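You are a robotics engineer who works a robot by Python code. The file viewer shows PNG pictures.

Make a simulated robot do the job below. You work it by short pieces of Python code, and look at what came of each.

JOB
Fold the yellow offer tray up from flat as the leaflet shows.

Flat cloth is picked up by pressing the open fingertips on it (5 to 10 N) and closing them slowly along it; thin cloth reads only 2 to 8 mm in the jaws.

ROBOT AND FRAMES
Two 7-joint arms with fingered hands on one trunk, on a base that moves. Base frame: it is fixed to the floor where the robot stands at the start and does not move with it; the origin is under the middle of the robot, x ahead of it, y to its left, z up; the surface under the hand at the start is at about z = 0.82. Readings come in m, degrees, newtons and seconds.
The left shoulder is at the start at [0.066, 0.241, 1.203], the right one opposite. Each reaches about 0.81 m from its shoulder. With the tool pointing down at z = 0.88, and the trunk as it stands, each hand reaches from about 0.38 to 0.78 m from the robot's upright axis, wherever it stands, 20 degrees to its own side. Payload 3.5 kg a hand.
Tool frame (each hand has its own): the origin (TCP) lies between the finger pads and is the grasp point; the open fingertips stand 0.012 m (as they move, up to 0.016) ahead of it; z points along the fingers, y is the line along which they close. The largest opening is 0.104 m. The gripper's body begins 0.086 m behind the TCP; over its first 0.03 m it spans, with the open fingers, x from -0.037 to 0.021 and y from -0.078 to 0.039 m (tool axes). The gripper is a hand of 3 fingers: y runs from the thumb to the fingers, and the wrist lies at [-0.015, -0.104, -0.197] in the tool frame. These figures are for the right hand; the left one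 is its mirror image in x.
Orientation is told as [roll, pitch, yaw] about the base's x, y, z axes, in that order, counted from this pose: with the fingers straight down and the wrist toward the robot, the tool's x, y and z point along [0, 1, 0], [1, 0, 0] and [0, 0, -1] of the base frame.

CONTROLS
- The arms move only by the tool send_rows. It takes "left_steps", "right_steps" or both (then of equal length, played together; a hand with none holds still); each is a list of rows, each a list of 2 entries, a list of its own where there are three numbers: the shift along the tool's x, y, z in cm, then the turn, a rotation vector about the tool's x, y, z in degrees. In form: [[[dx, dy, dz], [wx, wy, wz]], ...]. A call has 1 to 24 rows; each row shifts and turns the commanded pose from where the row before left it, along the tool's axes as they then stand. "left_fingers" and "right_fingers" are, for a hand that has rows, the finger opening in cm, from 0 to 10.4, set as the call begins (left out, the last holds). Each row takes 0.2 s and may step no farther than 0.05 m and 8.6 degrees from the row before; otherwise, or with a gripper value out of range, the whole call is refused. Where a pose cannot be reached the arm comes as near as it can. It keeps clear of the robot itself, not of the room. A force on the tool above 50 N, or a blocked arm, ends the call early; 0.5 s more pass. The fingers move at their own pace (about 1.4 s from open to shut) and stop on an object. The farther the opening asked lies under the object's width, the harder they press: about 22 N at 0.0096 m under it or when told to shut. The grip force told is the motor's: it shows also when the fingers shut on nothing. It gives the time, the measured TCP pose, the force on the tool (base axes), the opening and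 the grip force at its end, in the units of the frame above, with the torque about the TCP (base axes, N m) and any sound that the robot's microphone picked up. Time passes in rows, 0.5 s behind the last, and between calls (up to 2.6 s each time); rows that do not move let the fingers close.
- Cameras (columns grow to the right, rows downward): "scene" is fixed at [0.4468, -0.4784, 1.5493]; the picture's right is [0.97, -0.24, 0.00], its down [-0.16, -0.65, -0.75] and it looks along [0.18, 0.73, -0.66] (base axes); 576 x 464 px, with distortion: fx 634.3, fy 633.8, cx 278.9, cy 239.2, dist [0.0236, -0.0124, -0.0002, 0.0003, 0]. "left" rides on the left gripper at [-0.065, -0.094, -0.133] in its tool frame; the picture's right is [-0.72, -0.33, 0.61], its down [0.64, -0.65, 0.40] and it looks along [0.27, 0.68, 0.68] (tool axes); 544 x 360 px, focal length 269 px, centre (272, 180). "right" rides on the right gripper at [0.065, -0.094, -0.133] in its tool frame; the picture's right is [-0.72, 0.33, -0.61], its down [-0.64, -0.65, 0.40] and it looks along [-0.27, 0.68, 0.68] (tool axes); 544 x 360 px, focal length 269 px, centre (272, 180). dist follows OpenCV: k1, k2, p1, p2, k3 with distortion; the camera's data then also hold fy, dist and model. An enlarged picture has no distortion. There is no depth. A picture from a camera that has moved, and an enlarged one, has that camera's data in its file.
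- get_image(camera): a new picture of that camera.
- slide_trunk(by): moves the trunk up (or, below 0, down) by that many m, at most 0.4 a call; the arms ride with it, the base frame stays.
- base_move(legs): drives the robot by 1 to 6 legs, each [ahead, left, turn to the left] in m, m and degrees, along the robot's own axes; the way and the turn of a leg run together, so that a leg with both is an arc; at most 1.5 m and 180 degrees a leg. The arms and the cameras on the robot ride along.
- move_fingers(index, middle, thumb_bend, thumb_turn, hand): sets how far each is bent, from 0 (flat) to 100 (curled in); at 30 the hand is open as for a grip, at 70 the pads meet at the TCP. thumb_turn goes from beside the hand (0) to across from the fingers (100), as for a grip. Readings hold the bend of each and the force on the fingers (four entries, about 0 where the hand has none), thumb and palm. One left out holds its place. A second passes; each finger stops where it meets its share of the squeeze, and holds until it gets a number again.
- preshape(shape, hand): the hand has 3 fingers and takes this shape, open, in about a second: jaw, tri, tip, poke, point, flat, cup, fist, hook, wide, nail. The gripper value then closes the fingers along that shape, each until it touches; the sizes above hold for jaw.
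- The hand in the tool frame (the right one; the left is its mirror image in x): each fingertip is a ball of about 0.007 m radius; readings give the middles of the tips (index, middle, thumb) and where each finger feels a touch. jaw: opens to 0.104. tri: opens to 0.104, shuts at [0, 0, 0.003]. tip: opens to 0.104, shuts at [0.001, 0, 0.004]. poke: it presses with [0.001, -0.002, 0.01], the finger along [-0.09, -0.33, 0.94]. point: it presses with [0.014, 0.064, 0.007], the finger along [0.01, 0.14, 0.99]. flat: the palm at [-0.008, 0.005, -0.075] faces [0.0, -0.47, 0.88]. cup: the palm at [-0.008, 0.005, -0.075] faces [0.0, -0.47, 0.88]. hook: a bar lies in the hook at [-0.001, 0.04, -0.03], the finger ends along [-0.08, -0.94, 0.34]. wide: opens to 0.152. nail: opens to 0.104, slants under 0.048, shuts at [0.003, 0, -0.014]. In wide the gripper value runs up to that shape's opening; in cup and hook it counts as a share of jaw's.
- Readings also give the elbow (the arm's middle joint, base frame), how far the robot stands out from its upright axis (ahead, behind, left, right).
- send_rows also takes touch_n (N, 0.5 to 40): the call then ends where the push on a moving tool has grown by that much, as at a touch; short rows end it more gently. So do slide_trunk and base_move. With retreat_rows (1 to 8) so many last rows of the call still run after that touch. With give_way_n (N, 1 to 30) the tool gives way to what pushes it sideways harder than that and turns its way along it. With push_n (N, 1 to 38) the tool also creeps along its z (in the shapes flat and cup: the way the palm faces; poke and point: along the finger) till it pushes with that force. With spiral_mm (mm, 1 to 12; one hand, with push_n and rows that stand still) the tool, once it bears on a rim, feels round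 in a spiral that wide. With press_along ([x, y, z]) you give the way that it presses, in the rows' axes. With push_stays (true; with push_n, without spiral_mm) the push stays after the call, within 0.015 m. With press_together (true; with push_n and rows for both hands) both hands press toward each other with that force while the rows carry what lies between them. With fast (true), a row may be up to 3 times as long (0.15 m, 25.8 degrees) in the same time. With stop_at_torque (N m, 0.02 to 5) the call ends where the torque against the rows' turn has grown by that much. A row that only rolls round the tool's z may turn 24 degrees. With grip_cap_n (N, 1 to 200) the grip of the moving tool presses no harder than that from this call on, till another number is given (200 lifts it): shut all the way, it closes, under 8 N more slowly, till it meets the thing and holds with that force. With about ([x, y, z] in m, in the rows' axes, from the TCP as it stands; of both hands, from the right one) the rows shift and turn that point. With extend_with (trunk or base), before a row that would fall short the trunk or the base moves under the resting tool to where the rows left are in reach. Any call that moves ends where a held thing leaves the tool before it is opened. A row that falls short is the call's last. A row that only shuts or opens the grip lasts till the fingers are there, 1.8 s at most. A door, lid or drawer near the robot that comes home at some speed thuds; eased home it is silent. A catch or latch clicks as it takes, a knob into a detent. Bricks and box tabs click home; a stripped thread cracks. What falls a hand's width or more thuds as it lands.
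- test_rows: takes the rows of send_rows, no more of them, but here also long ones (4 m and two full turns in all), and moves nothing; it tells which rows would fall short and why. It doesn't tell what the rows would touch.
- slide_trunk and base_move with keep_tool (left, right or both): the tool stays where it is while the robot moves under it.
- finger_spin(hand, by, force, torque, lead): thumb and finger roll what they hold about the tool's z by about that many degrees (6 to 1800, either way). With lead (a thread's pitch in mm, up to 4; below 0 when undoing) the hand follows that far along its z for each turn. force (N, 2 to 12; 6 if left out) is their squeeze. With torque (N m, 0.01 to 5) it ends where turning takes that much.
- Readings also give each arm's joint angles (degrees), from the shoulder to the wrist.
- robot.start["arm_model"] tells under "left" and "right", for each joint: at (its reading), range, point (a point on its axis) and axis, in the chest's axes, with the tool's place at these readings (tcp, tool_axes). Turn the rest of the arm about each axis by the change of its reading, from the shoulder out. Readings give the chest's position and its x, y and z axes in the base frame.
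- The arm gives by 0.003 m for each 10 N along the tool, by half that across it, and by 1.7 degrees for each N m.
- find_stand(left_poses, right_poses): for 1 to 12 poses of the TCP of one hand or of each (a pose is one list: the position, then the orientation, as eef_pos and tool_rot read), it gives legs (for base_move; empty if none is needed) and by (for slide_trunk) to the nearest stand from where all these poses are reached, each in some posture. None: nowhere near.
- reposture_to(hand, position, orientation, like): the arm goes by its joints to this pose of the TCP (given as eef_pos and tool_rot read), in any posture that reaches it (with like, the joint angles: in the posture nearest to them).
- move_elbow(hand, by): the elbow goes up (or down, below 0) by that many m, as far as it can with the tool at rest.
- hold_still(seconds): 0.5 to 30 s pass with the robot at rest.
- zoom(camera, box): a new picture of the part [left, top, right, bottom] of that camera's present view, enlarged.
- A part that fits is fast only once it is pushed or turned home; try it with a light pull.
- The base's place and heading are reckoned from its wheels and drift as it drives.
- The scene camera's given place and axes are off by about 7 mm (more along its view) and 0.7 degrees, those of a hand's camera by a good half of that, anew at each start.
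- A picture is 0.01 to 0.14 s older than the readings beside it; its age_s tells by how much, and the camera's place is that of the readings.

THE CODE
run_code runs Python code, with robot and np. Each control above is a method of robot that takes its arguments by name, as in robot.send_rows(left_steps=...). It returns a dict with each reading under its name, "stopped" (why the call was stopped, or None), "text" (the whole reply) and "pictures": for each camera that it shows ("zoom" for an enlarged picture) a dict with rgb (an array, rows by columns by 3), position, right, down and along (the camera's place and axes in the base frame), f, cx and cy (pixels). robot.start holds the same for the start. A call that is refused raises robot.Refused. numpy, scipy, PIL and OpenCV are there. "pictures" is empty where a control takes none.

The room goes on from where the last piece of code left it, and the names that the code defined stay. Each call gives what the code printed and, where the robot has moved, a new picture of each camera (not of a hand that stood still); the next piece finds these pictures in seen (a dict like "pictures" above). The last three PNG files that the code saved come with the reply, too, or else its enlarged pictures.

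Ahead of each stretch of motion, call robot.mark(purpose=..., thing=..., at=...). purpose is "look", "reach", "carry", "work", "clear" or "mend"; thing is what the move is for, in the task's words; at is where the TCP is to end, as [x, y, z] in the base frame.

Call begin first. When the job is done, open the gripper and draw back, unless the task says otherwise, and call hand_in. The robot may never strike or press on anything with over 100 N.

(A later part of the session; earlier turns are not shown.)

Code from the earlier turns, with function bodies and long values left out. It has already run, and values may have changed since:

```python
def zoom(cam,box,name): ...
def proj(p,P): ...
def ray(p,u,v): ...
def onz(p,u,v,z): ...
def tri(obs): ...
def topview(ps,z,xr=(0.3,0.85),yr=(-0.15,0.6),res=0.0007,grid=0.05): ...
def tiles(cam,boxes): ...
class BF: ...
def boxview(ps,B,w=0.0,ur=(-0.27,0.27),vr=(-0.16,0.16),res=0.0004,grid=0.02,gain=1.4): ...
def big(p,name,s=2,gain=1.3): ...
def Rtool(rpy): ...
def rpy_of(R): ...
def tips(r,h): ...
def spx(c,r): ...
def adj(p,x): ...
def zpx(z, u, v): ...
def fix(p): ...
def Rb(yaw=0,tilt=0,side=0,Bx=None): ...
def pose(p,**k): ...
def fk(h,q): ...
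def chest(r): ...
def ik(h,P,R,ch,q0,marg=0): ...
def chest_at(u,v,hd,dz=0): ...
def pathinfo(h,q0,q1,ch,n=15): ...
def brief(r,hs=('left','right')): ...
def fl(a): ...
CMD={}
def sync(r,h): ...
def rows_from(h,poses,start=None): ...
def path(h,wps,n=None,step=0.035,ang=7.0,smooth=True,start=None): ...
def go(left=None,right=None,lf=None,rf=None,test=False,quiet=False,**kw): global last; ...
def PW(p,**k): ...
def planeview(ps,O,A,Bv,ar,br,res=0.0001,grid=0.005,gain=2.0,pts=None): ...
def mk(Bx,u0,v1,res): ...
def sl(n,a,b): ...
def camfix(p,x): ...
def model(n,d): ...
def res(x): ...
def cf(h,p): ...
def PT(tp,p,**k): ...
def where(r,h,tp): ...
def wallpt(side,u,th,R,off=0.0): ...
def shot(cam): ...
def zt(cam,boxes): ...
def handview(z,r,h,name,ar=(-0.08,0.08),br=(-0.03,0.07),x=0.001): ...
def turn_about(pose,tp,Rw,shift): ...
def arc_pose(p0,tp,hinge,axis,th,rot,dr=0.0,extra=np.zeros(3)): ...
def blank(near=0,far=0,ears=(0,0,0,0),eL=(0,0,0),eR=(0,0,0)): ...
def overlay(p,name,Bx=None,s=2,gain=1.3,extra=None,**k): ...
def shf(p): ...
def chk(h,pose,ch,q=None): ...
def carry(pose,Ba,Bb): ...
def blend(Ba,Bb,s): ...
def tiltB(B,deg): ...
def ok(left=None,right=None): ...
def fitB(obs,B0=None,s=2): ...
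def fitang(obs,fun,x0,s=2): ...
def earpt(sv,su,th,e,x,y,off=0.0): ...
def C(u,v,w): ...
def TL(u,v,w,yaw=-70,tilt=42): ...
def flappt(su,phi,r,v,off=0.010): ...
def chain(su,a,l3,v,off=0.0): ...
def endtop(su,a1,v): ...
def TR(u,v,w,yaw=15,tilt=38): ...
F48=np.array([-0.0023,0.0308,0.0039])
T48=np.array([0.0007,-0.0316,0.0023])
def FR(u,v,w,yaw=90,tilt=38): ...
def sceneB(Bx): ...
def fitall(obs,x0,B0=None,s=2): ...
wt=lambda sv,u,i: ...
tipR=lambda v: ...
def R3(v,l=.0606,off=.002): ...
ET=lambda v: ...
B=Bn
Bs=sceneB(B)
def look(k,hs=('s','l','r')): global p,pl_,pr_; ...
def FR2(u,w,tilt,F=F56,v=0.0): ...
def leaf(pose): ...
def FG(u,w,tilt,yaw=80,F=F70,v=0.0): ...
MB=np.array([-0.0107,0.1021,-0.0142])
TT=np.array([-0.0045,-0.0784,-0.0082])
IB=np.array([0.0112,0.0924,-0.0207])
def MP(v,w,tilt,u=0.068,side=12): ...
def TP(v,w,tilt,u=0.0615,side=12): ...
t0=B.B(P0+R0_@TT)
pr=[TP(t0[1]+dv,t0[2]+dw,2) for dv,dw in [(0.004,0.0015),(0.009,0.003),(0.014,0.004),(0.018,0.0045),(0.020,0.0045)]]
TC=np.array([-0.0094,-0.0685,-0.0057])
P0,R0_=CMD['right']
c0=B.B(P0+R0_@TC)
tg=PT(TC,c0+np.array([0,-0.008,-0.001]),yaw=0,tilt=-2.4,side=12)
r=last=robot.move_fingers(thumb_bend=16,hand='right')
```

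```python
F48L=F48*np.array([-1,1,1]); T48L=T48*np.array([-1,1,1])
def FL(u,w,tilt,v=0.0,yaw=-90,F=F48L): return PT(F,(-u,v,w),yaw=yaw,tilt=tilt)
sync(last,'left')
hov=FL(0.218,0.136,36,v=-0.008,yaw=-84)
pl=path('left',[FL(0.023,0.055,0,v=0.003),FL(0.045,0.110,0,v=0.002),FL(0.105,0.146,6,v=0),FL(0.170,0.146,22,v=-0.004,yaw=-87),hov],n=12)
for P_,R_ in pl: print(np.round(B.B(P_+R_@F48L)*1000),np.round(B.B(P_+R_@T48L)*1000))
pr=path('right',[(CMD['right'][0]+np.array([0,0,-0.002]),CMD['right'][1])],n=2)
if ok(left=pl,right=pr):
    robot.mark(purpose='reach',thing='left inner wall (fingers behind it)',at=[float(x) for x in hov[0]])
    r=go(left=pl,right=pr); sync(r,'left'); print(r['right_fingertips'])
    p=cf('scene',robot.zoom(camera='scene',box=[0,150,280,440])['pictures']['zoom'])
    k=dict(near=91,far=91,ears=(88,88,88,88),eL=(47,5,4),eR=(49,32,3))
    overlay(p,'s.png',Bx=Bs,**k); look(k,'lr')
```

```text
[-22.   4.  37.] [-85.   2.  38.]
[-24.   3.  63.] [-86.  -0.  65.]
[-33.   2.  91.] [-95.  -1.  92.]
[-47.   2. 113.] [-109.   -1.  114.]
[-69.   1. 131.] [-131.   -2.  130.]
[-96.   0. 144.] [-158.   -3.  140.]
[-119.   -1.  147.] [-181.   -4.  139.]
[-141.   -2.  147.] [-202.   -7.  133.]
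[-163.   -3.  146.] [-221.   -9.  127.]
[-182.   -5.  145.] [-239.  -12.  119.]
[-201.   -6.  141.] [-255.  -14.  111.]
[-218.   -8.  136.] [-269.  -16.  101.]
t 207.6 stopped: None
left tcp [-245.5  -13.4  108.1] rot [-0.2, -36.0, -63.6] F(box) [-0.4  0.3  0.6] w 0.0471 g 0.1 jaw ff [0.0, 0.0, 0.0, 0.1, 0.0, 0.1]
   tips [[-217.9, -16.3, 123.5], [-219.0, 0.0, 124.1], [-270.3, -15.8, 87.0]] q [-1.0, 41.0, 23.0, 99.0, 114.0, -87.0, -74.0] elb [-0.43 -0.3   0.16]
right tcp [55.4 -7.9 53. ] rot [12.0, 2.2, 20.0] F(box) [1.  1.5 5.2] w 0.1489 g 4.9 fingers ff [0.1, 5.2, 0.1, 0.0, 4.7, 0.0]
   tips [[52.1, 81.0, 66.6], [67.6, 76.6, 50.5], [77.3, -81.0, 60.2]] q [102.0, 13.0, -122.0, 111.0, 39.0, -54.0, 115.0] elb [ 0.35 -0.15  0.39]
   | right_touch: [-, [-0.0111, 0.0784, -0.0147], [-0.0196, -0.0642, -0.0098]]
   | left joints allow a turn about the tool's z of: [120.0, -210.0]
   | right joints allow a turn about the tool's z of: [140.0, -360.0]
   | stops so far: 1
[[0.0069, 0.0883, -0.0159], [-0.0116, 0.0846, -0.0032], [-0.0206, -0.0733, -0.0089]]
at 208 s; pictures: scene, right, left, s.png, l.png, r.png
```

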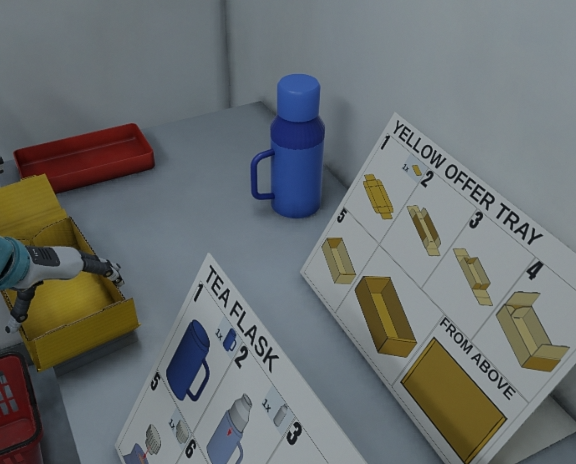

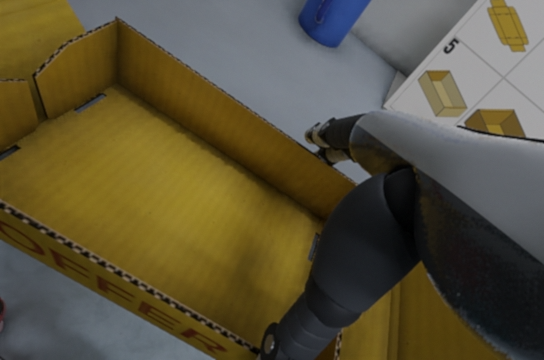

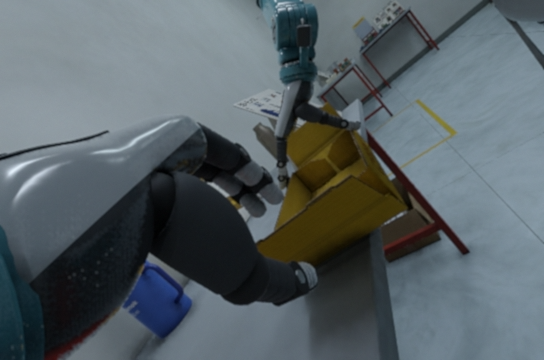

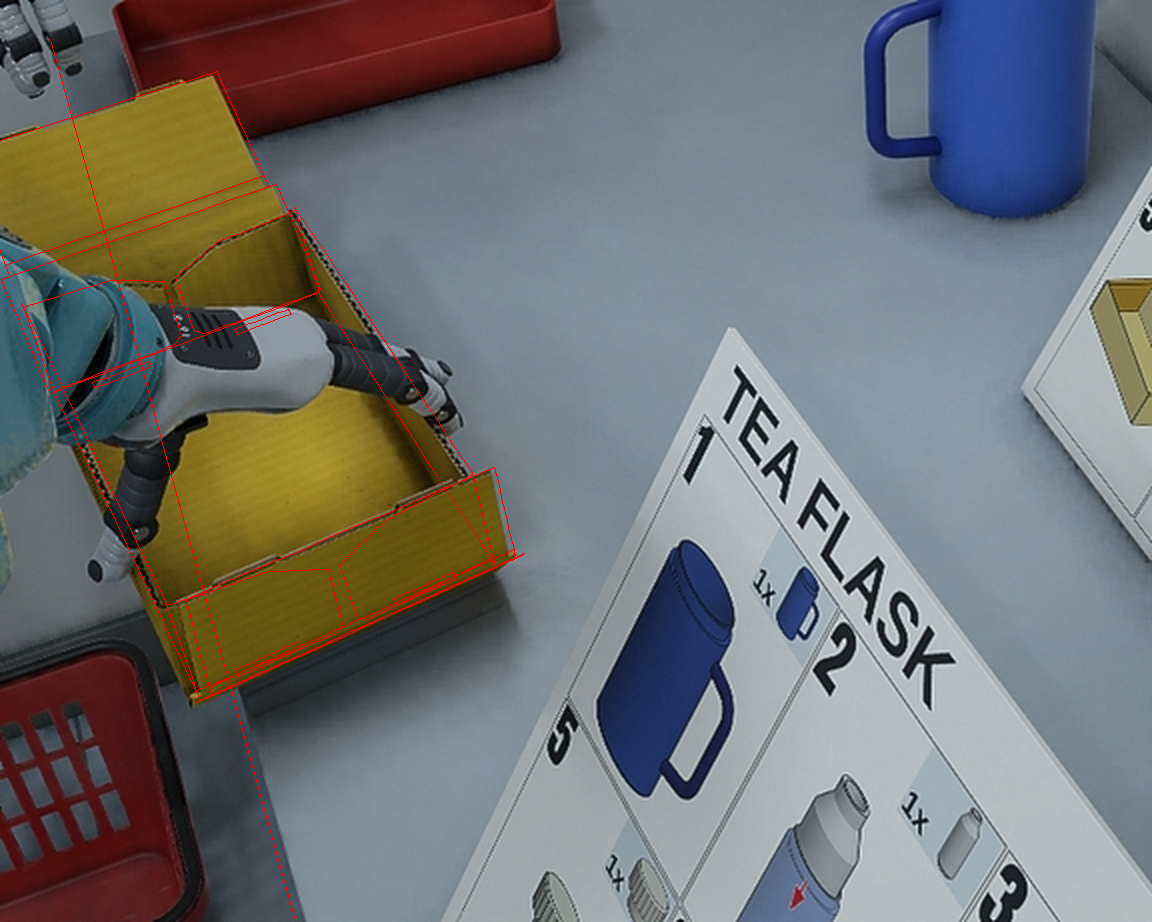

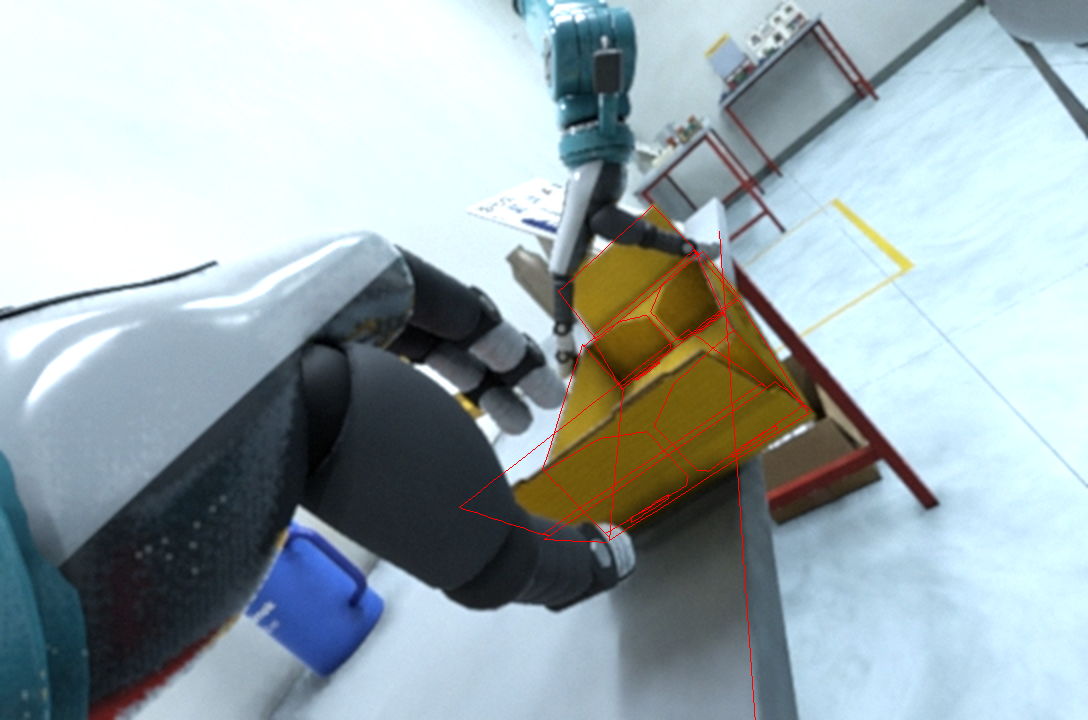

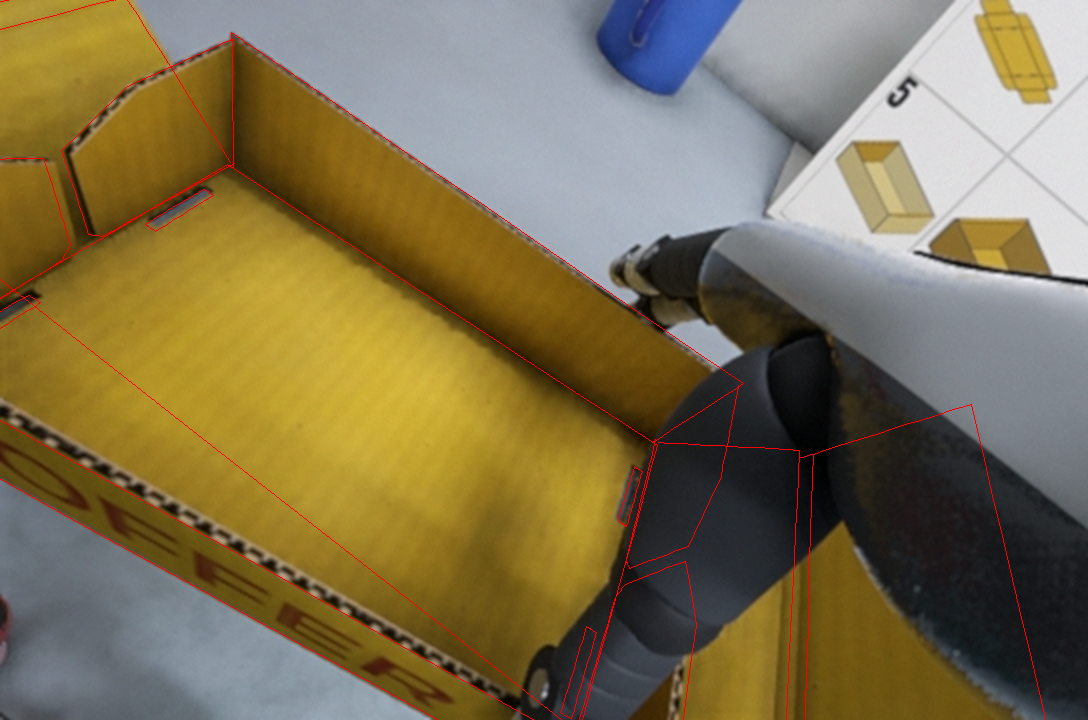

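```python
a=path('left',[FL(0.221,0.108,38,v=-0.008,yaw=-84),FL(0.220,0.090,38,v=-0.008,yaw=-84),FL(0.209,0.081,38,v=-0.008,yaw=-84)],n=4,step=0.015)
b=path('left',[FL(0.195,0.084,38,v=-0.007,yaw=-85),FL(0.180,0.092,38,v=-0.005,yaw=-86),FL(0.160,0.102,38,v=-0.003,yaw=-88),FL(0.140,0.108,38,v=-0.001,yaw=-89),FL(0.122,0.110,37)],n=7,start=a[-1],step=0.015)
c=path('left',[FL(0.102,0.109,34),FL(0.086,0.101,29),FL(0.075,0.089,23),FL(0.0695,0.0745,17)],n=7,start=b[-1],step=0.015)
pl=a+b+c
for P_,R_ in c: print(np.round(B.B(P_+R_@F48L)*1000),np.round(B.B(P_+R_@T48L)*1000))
fin=path('left',[PW((-0.103,0,0.045),yaw=-90,tilt=12),PW((-0.115,0,0.030),yaw=-90,tilt=0)],n=5,start=c[-1])
def lookL(k,hs='slr'):
    global p
    if 's' in hs: p=cf('scene',robot.zoom(camera='scene',box=[0,170,220,390])['pictures']['zoom']); overlay(p,'s.png',Bx=Bs,**k)
    look(k,hs.replace('s',''))
if ok(left=pl+fin):
    robot.mark(purpose='work',thing='roll the left inner wall over the ears',at=[float(x) for x in fin[-1][0]])
    r=go(left=pl)
    lookL(dict(near=91,far=91,ears=(92,88,92,88),eL=(92,80,6),eR=(49,32,3)))
```

```text
[-113.   -0.  110.] [-164.   -3.   75.]
[-104.   -0.  109.] [-156.   -3.   75.]
[-95.  -0. 106.] [-148.   -3.   75.]
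[-86.  -0. 101.] [-141.   -3.   72.]
[-78.   0.  94.] [-135.   -3.   69.]
[-73.   0.  85.] [-132.   -3.   64.]
[-70.  -0.  75.] [-130.   -3.   58.]
t 211.6 stopped: None
left tcp [-102.1   -2.1   68.6] rot [0.0, -16.5, -70.1] F(box) [-0.6  0.1  3. ] w 0.0476 g 0.0 jaw ff [0.0, 3.2, 0.1, 0.0, 0.0, 0.0]
   tips [[-70.0, -8.1, 74.7], [-72.2, 9.2, 72.7], [-132.6, -1.6, 57.0]] q [19.0, 36.0, -10.0, 110.0, 84.0, -79.0, -53.0] elb [-0.39 -0.22  0.15]
right tcp [55.6 -8.  52.9] rot [12.0, 2.2, 19.9] F(box) [2.3 1.1 5.3] w 0.1488 g 5.4 fingers ff [0.1, 5.3, 0.1, 0.0, 5.0, 0.1]
   tips [[52.5, 80.9, 66.5], [67.9, 76.5, 50.4], [77.4, -81.2, 60.1]] q [102.0, 13.0, -122.0, 111.0, 40.0, -54.0, 115.0] elb [ 0.35 -0.15  0.39]
   | left_touch: [-, [0.01, 0.0292, 0.0123], -]
   | right_touch: [-, [-0.0106, 0.0777, -0.0145], [-0.0201, -0.0642, -0.0103]]
   | left joints allow a turn about the tool's z of: [160.0, -130.0]
   | stops so far: 1
at 212 s; pictures: scene, left, s.png, l.png, r.png
```

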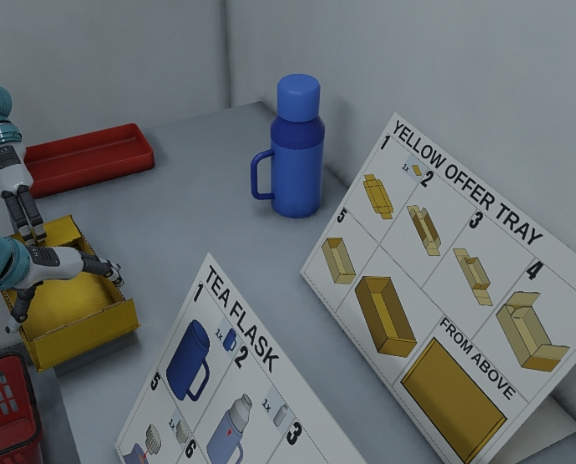

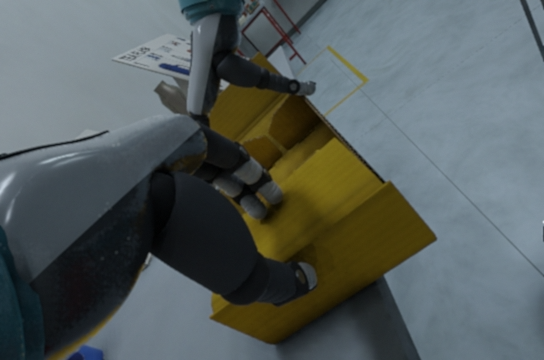

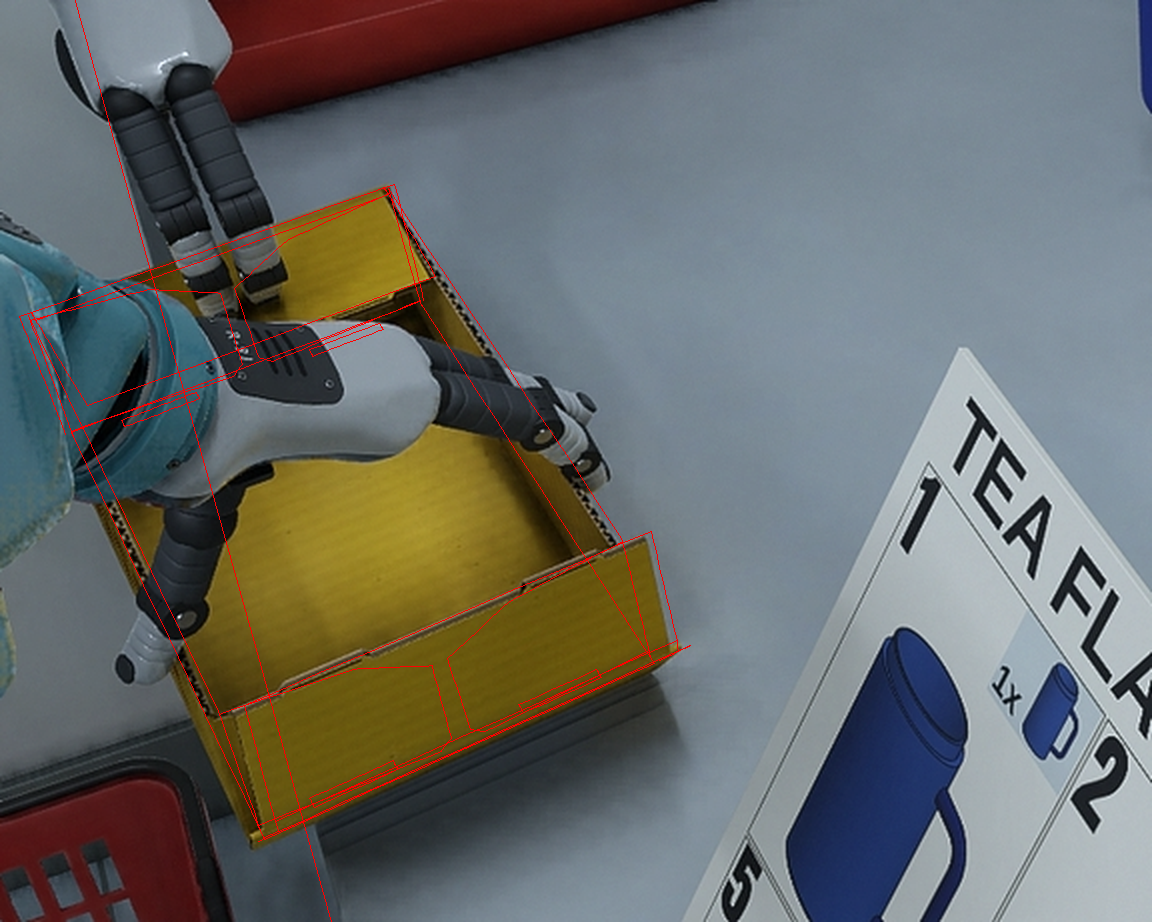

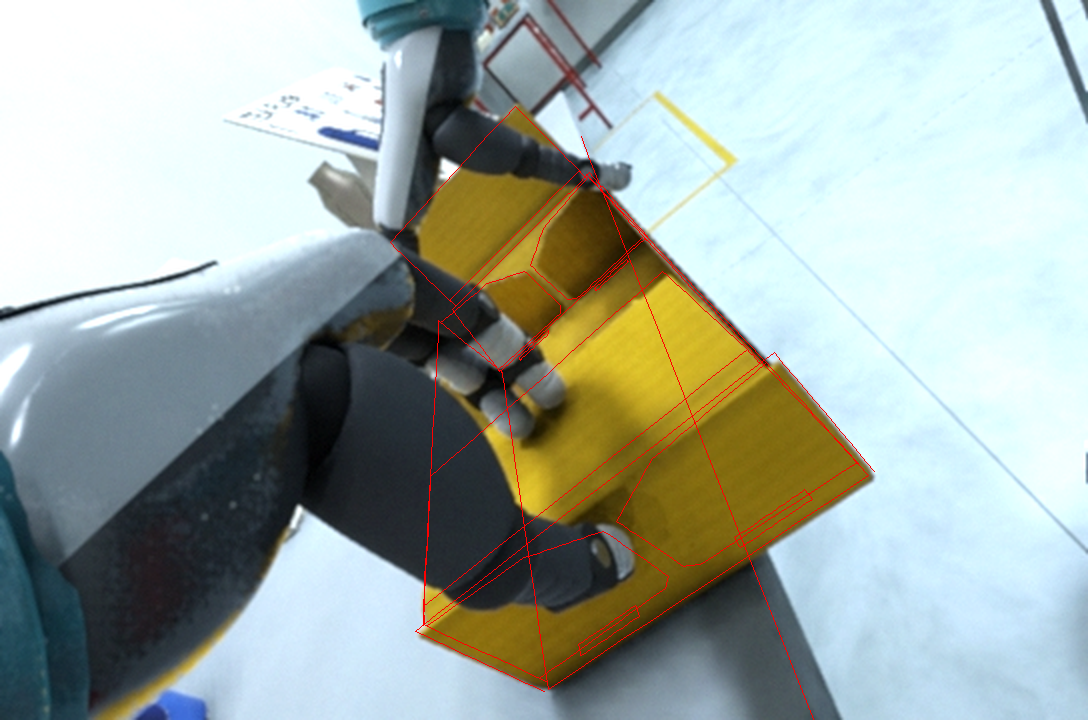

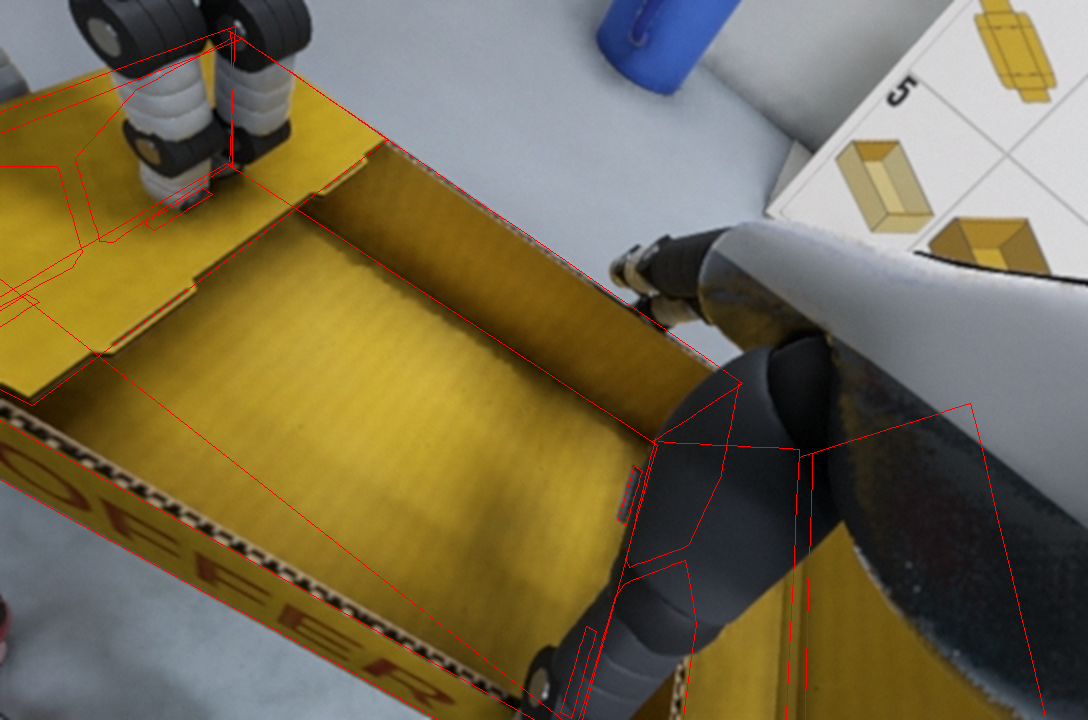

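```python
pl=path('left',[FL(0.0675,0.062,14),FL(0.0685,0.051,17)],n=4,step=0.008)
r=go(left=pl,touch_n=7)
lookL(dict(near=91,far=91,ears=(92,88,92,88),eL=(90,90,30),eR=(49,32,3)))
```

```text
t 213.0 stopped: None
left tcp [-99.7  -0.5  47.6] rot [-0.3, -16.7, -70.1] F(box) [ 0.  -0.9  2.8] w 0.0485 g 0.0 jaw ff [1.5, 1.7, 0.0, 0.0, 0.1, 0.0]
   tips [[-68.2, -6.6, 52.9], [-66.8, 10.2, 53.7], [-130.1, -0.1, 35.9]] q [18.0, 35.0, -11.0, 107.0, 84.0, -78.0, -56.0] elb [-0.38 -0.23  0.14]
right tcp [55.8 -8.  52.8] rot [12.0, 2.2, 19.9] F(box) [0.9 0.5 6. ] w 0.149 g 6.0 fingers ff [0.0, 6.3, 0.0, 0.1, 6.1, 0.0]
   tips [[52.7, 80.9, 66.4], [67.8, 77.7, 50.4], [77.6, -81.1, 60.0]] q [102.0, 13.0, -122.0, 111.0, 40.0, -54.0, 115.0] elb [ 0.35 -0.15  0.39]
   | left_touch: [[-0.0063, 0.0272, 0.0083], [0.0135, 0.0319, 0.0113], -]
   | right_touch: [-, [-0.0106, 0.0776, -0.0131], [-0.02, -0.0649, -0.0102]]
   | left joints allow a turn about the tool's z of: [160.0, -130.0]
   | stops so far: 1
at 213 s; pictures: scene, left, s.png, l.png, r.png
```

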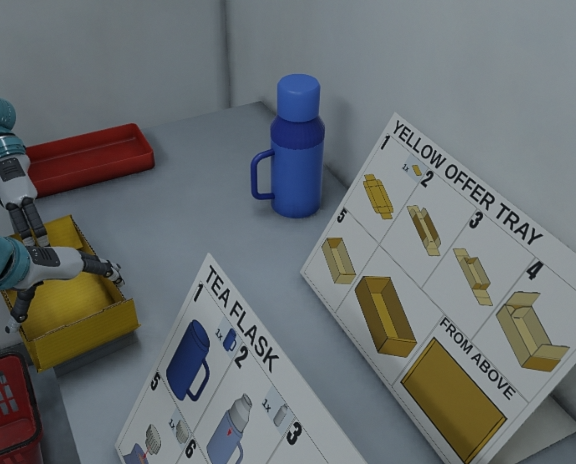

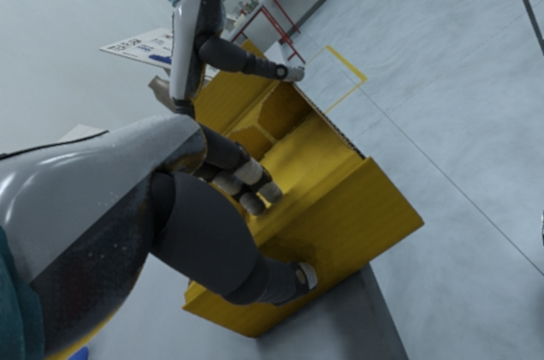

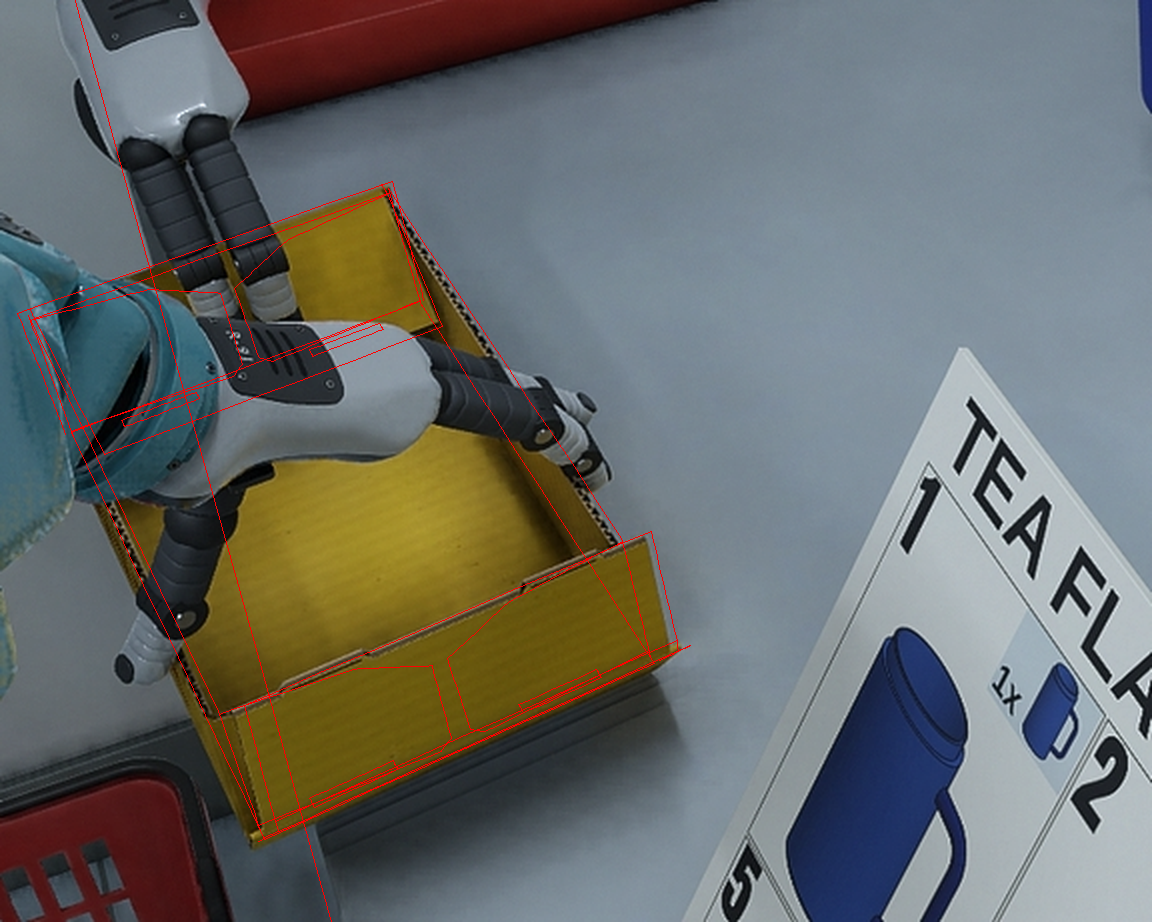

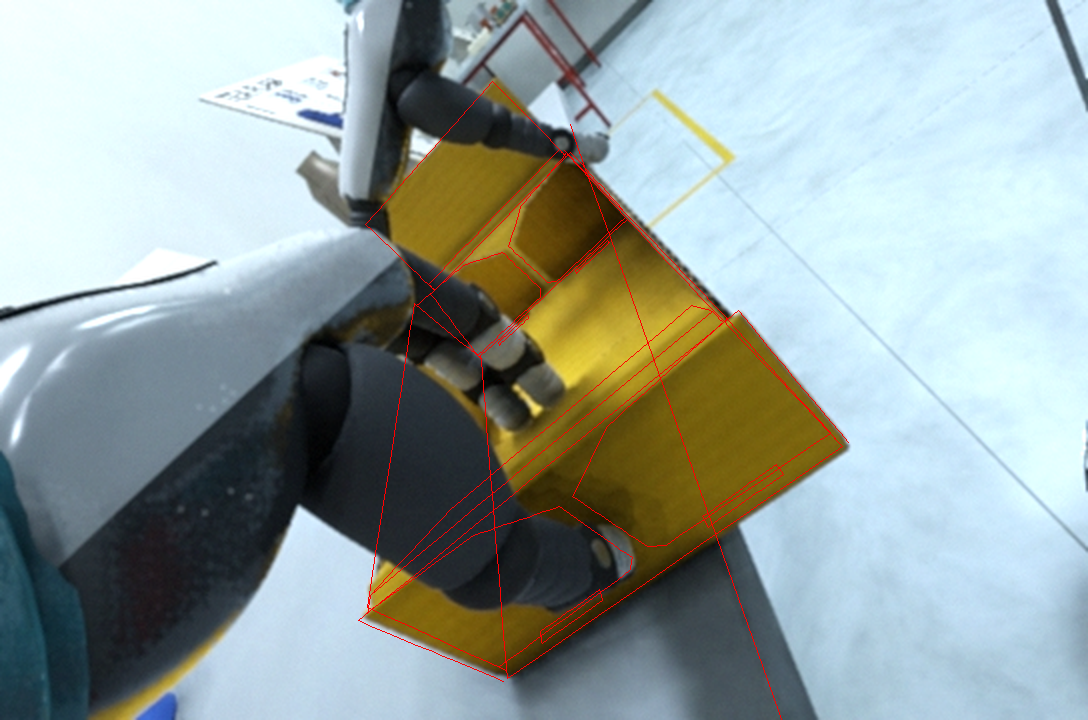

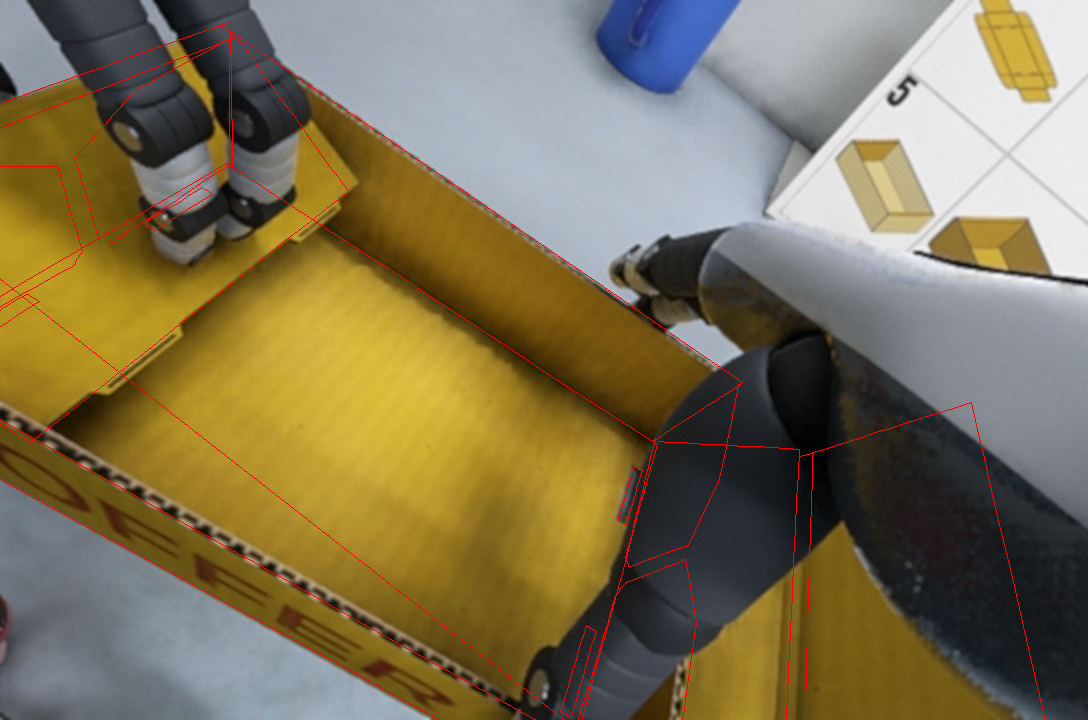

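```python
pl=path('left',[PW((-0.1065,0,0.039),yaw=-90,tilt=11)],n=2)
r=go(left=pl,quiet=True); brief(r,('left',))
pl=path('left',[PW((-0.1125,0,0.033),yaw=-90,tilt=3)],n=3)
r=go(left=pl+[pl[-1]],lf=2.2,grip_cap_n=15)
lookL(dict(near=91,far=91,ears=(92,88,92,88),eL=(90,90,80),eR=(49,32,3)))
```

```text
t 213.9 stopped: None
left tcp [-106.6    0.6   38. ] rot [0.0, -10.6, -70.2] F(box) [ 2.9 -1.2  2.5] w 0.048 g 0.1 jaw ff [0.6, 2.2, 0.0, 0.0, 0.1, 0.1]
   tips [[-74.5, -6.0, 40.3], [-74.4, 11.8, 39.8], [-138.1, 1.1, 29.6]] q [20.0, 36.0, -14.0, 108.0, 79.0, -79.0, -53.0] elb [-0.38 -0.22  0.15]
   | left_touch: [[-0.0051, 0.0268, 0.0067], [0.0114, 0.0284, 0.0089], -]
   | right_touch: [-, [-0.0112, 0.0778, -0.0139], [-0.0198, -0.0653, -0.0101]]
   | left joints allow a turn about the tool's z of: [160.0, -130.0]
   | stops so far: 1
t 215.2 stopped: None
left tcp [-112.7    1.    32. ] rot [0.0, -2.5, -69.9] F(box) [ 3.3 -0.2  0.7] w 0.0358 g 4.9 jaw ff [2.0, 0.8, 0.0, 0.0, 0.0, 0.0]
   tips [[-89.4, -5.4, 29.0], [-87.7, 11.5, 30.8], [-131.6, 0.8, 28.9]] q [24.0, 37.0, -18.0, 109.0, 72.0, -83.0, -47.0] elb [-0.38 -0.2   0.15]
right tcp [54.9 -8.2 52.8] rot [12.1, 2.2, 20.0] F(box) [-1.2  1.3  4.7] w 0.1491 g 5.8 fingers ff [0.0, 6.0, 0.0, 0.0, 5.9, 0.1]
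   tips [[51.7, 80.7, 66.4], [66.7, 77.6, 50.4], [76.3, -80.7, 60.0]] q [102.0, 13.0, -122.0, 111.0, 40.0, -54.0, 115.0] elb [ 0.35 -0.15  0.39]
   | left_touch: [[-0.0061, 0.0188, 0.006], [0.0113, 0.0199, 0.0069], -]
   | right_touch: [-, [-0.011, 0.0778, -0.0143], [-0.0184, -0.0649, -0.0103]]
   | left joints allow a turn about the tool's z of: [160.0, -140.0]
   | stops so far: 1
at 217 s; pictures: scene, left, s.png, l.png, r.png
```

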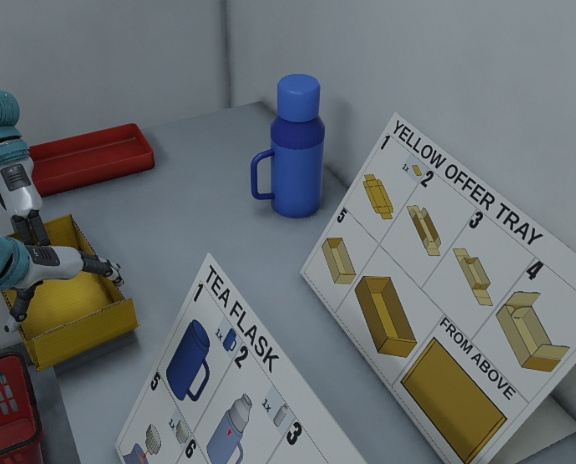

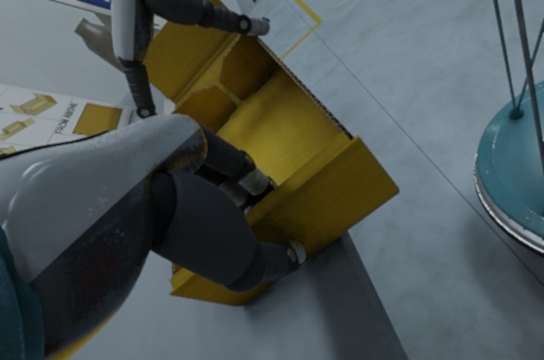

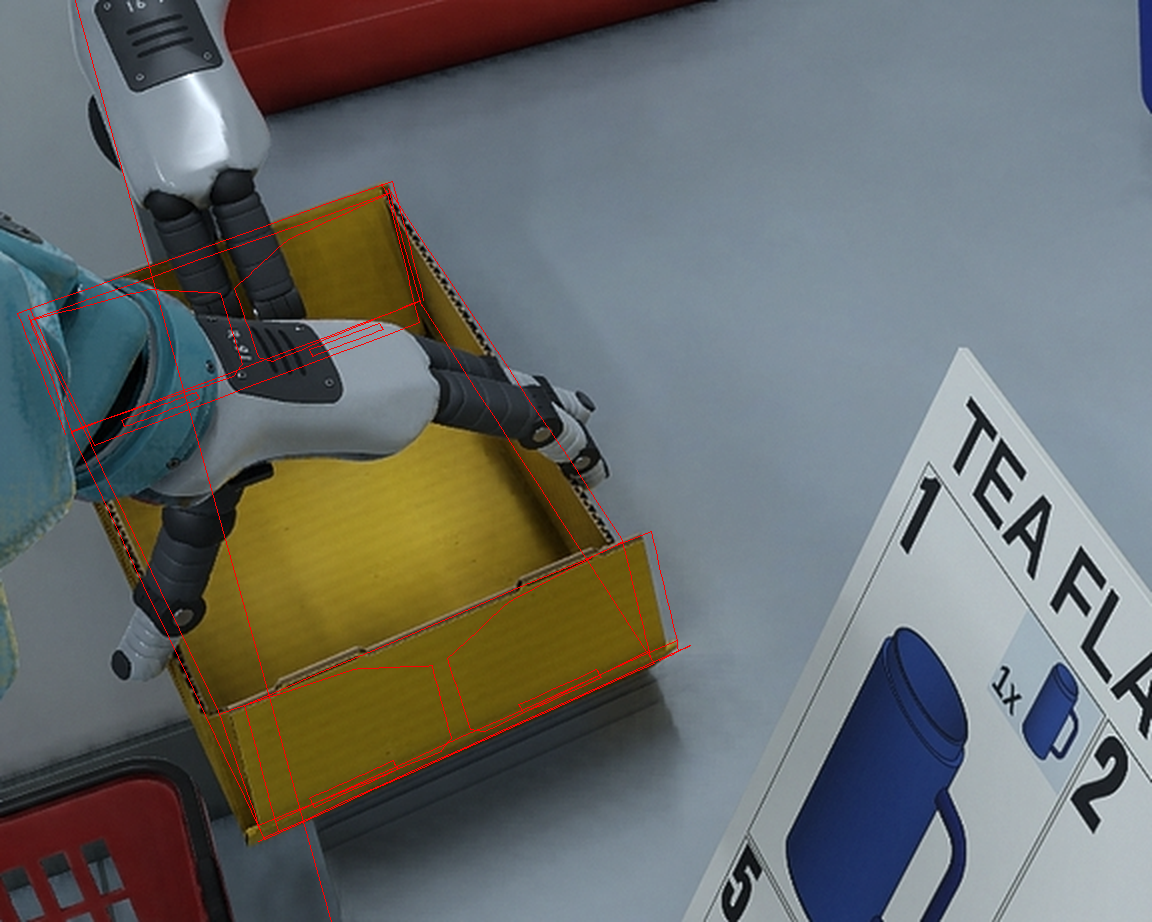

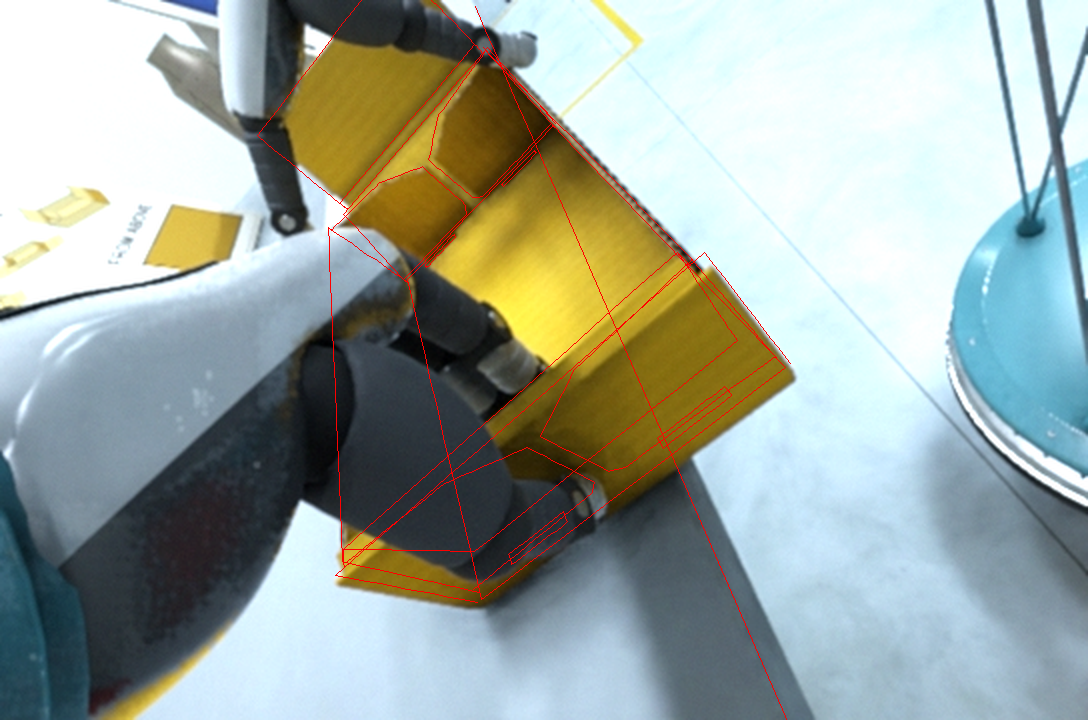

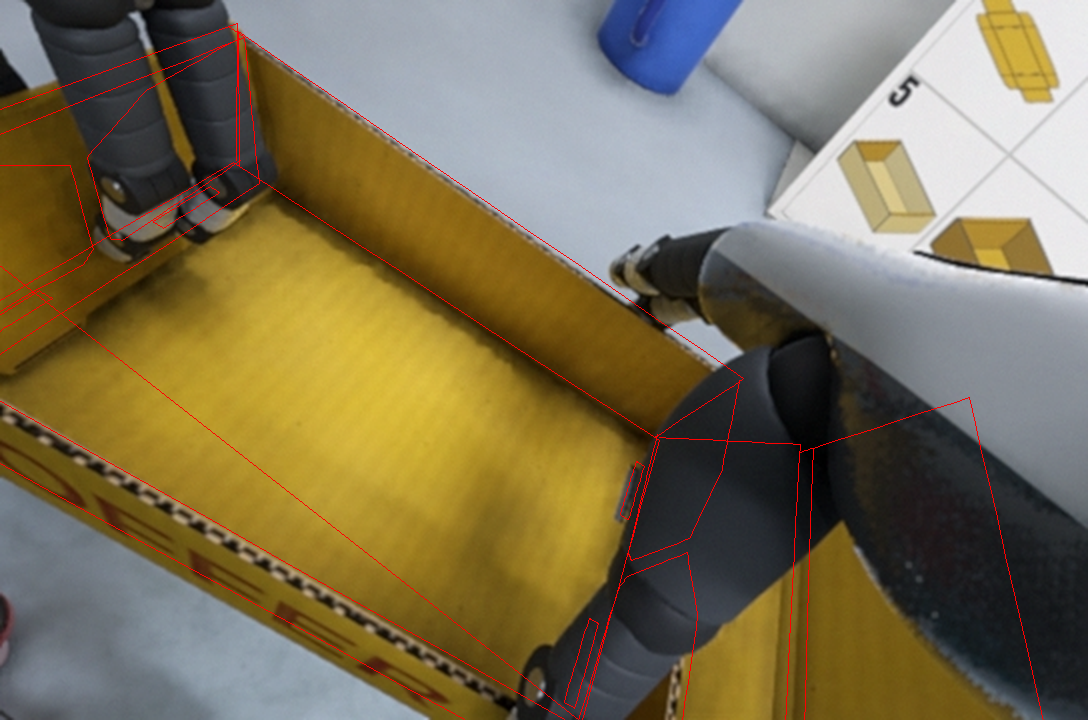

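```python
pl=path('left',[PW((-0.1165,0,0.031),yaw=-90,tilt=0)],n=2)
r=go(left=pl+[pl[-1]]*4,lf=0.0,grip_cap_n=18)
print([l for l in r['text'].split('\n') if 'sound' in l or 'click' in l or 'heard' in l])
lookL(dict(near=91,far=91,ears=(90,88,90,88),eL=(90,90,90),eR=(49,32,3)))
```

```text
t 218.8 stopped: None
left tcp [-117.     1.3   29.7] rot [-0.2, 0.3, -69.9] F(box) [-2.5  0.3 -0.4] w 0.0121 g 18.4 jaw ff [8.2, 2.9, 0.0, 0.0, 12.8, 0.0]
   tips [[-106.7, -5.0, 26.6], [-106.4, 12.1, 27.5], [-125.4, 1.0, 28.4]] q [25.0, 38.0, -20.0, 109.0, 70.0, -84.0, -46.0] elb [-0.38 -0.2   0.15]
right tcp [55.  -8.2 52.8] rot [12.1, 2.2, 20.0] F(box) [1.  0.2 4.9] w 0.1491 g 6.2 fingers ff [0.0, 5.8, 0.0, 0.1, 6.2, 0.1]
   tips [[51.7, 80.7, 66.4], [66.8, 77.5, 50.4], [76.4, -80.7, 60.0]] q [102.0, 13.0, -122.0, 111.0, 40.0, -54.0, 115.0] elb [ 0.35 -0.15  0.39]
   | left_mean force: [-0.46, 1.88, -0.1]
   | left_touch: [[-0.0056, 0.0062, 0.0028], [0.0107, 0.0058, 0.0019], [-0.0004, -0.0032, 0.0015]]
   | right_mean force: [0.45, -0.57, 5.92]
   | right_touch: [-, [-0.0112, 0.0777, -0.0142], [-0.0202, -0.0648, -0.0101]]
   | left joints allow a turn about the tool's z of: [160.0, -140.0]
   | stops so far: 1
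[]
at 219 s; pictures: scene, left, s.png, l.png, r.png
```

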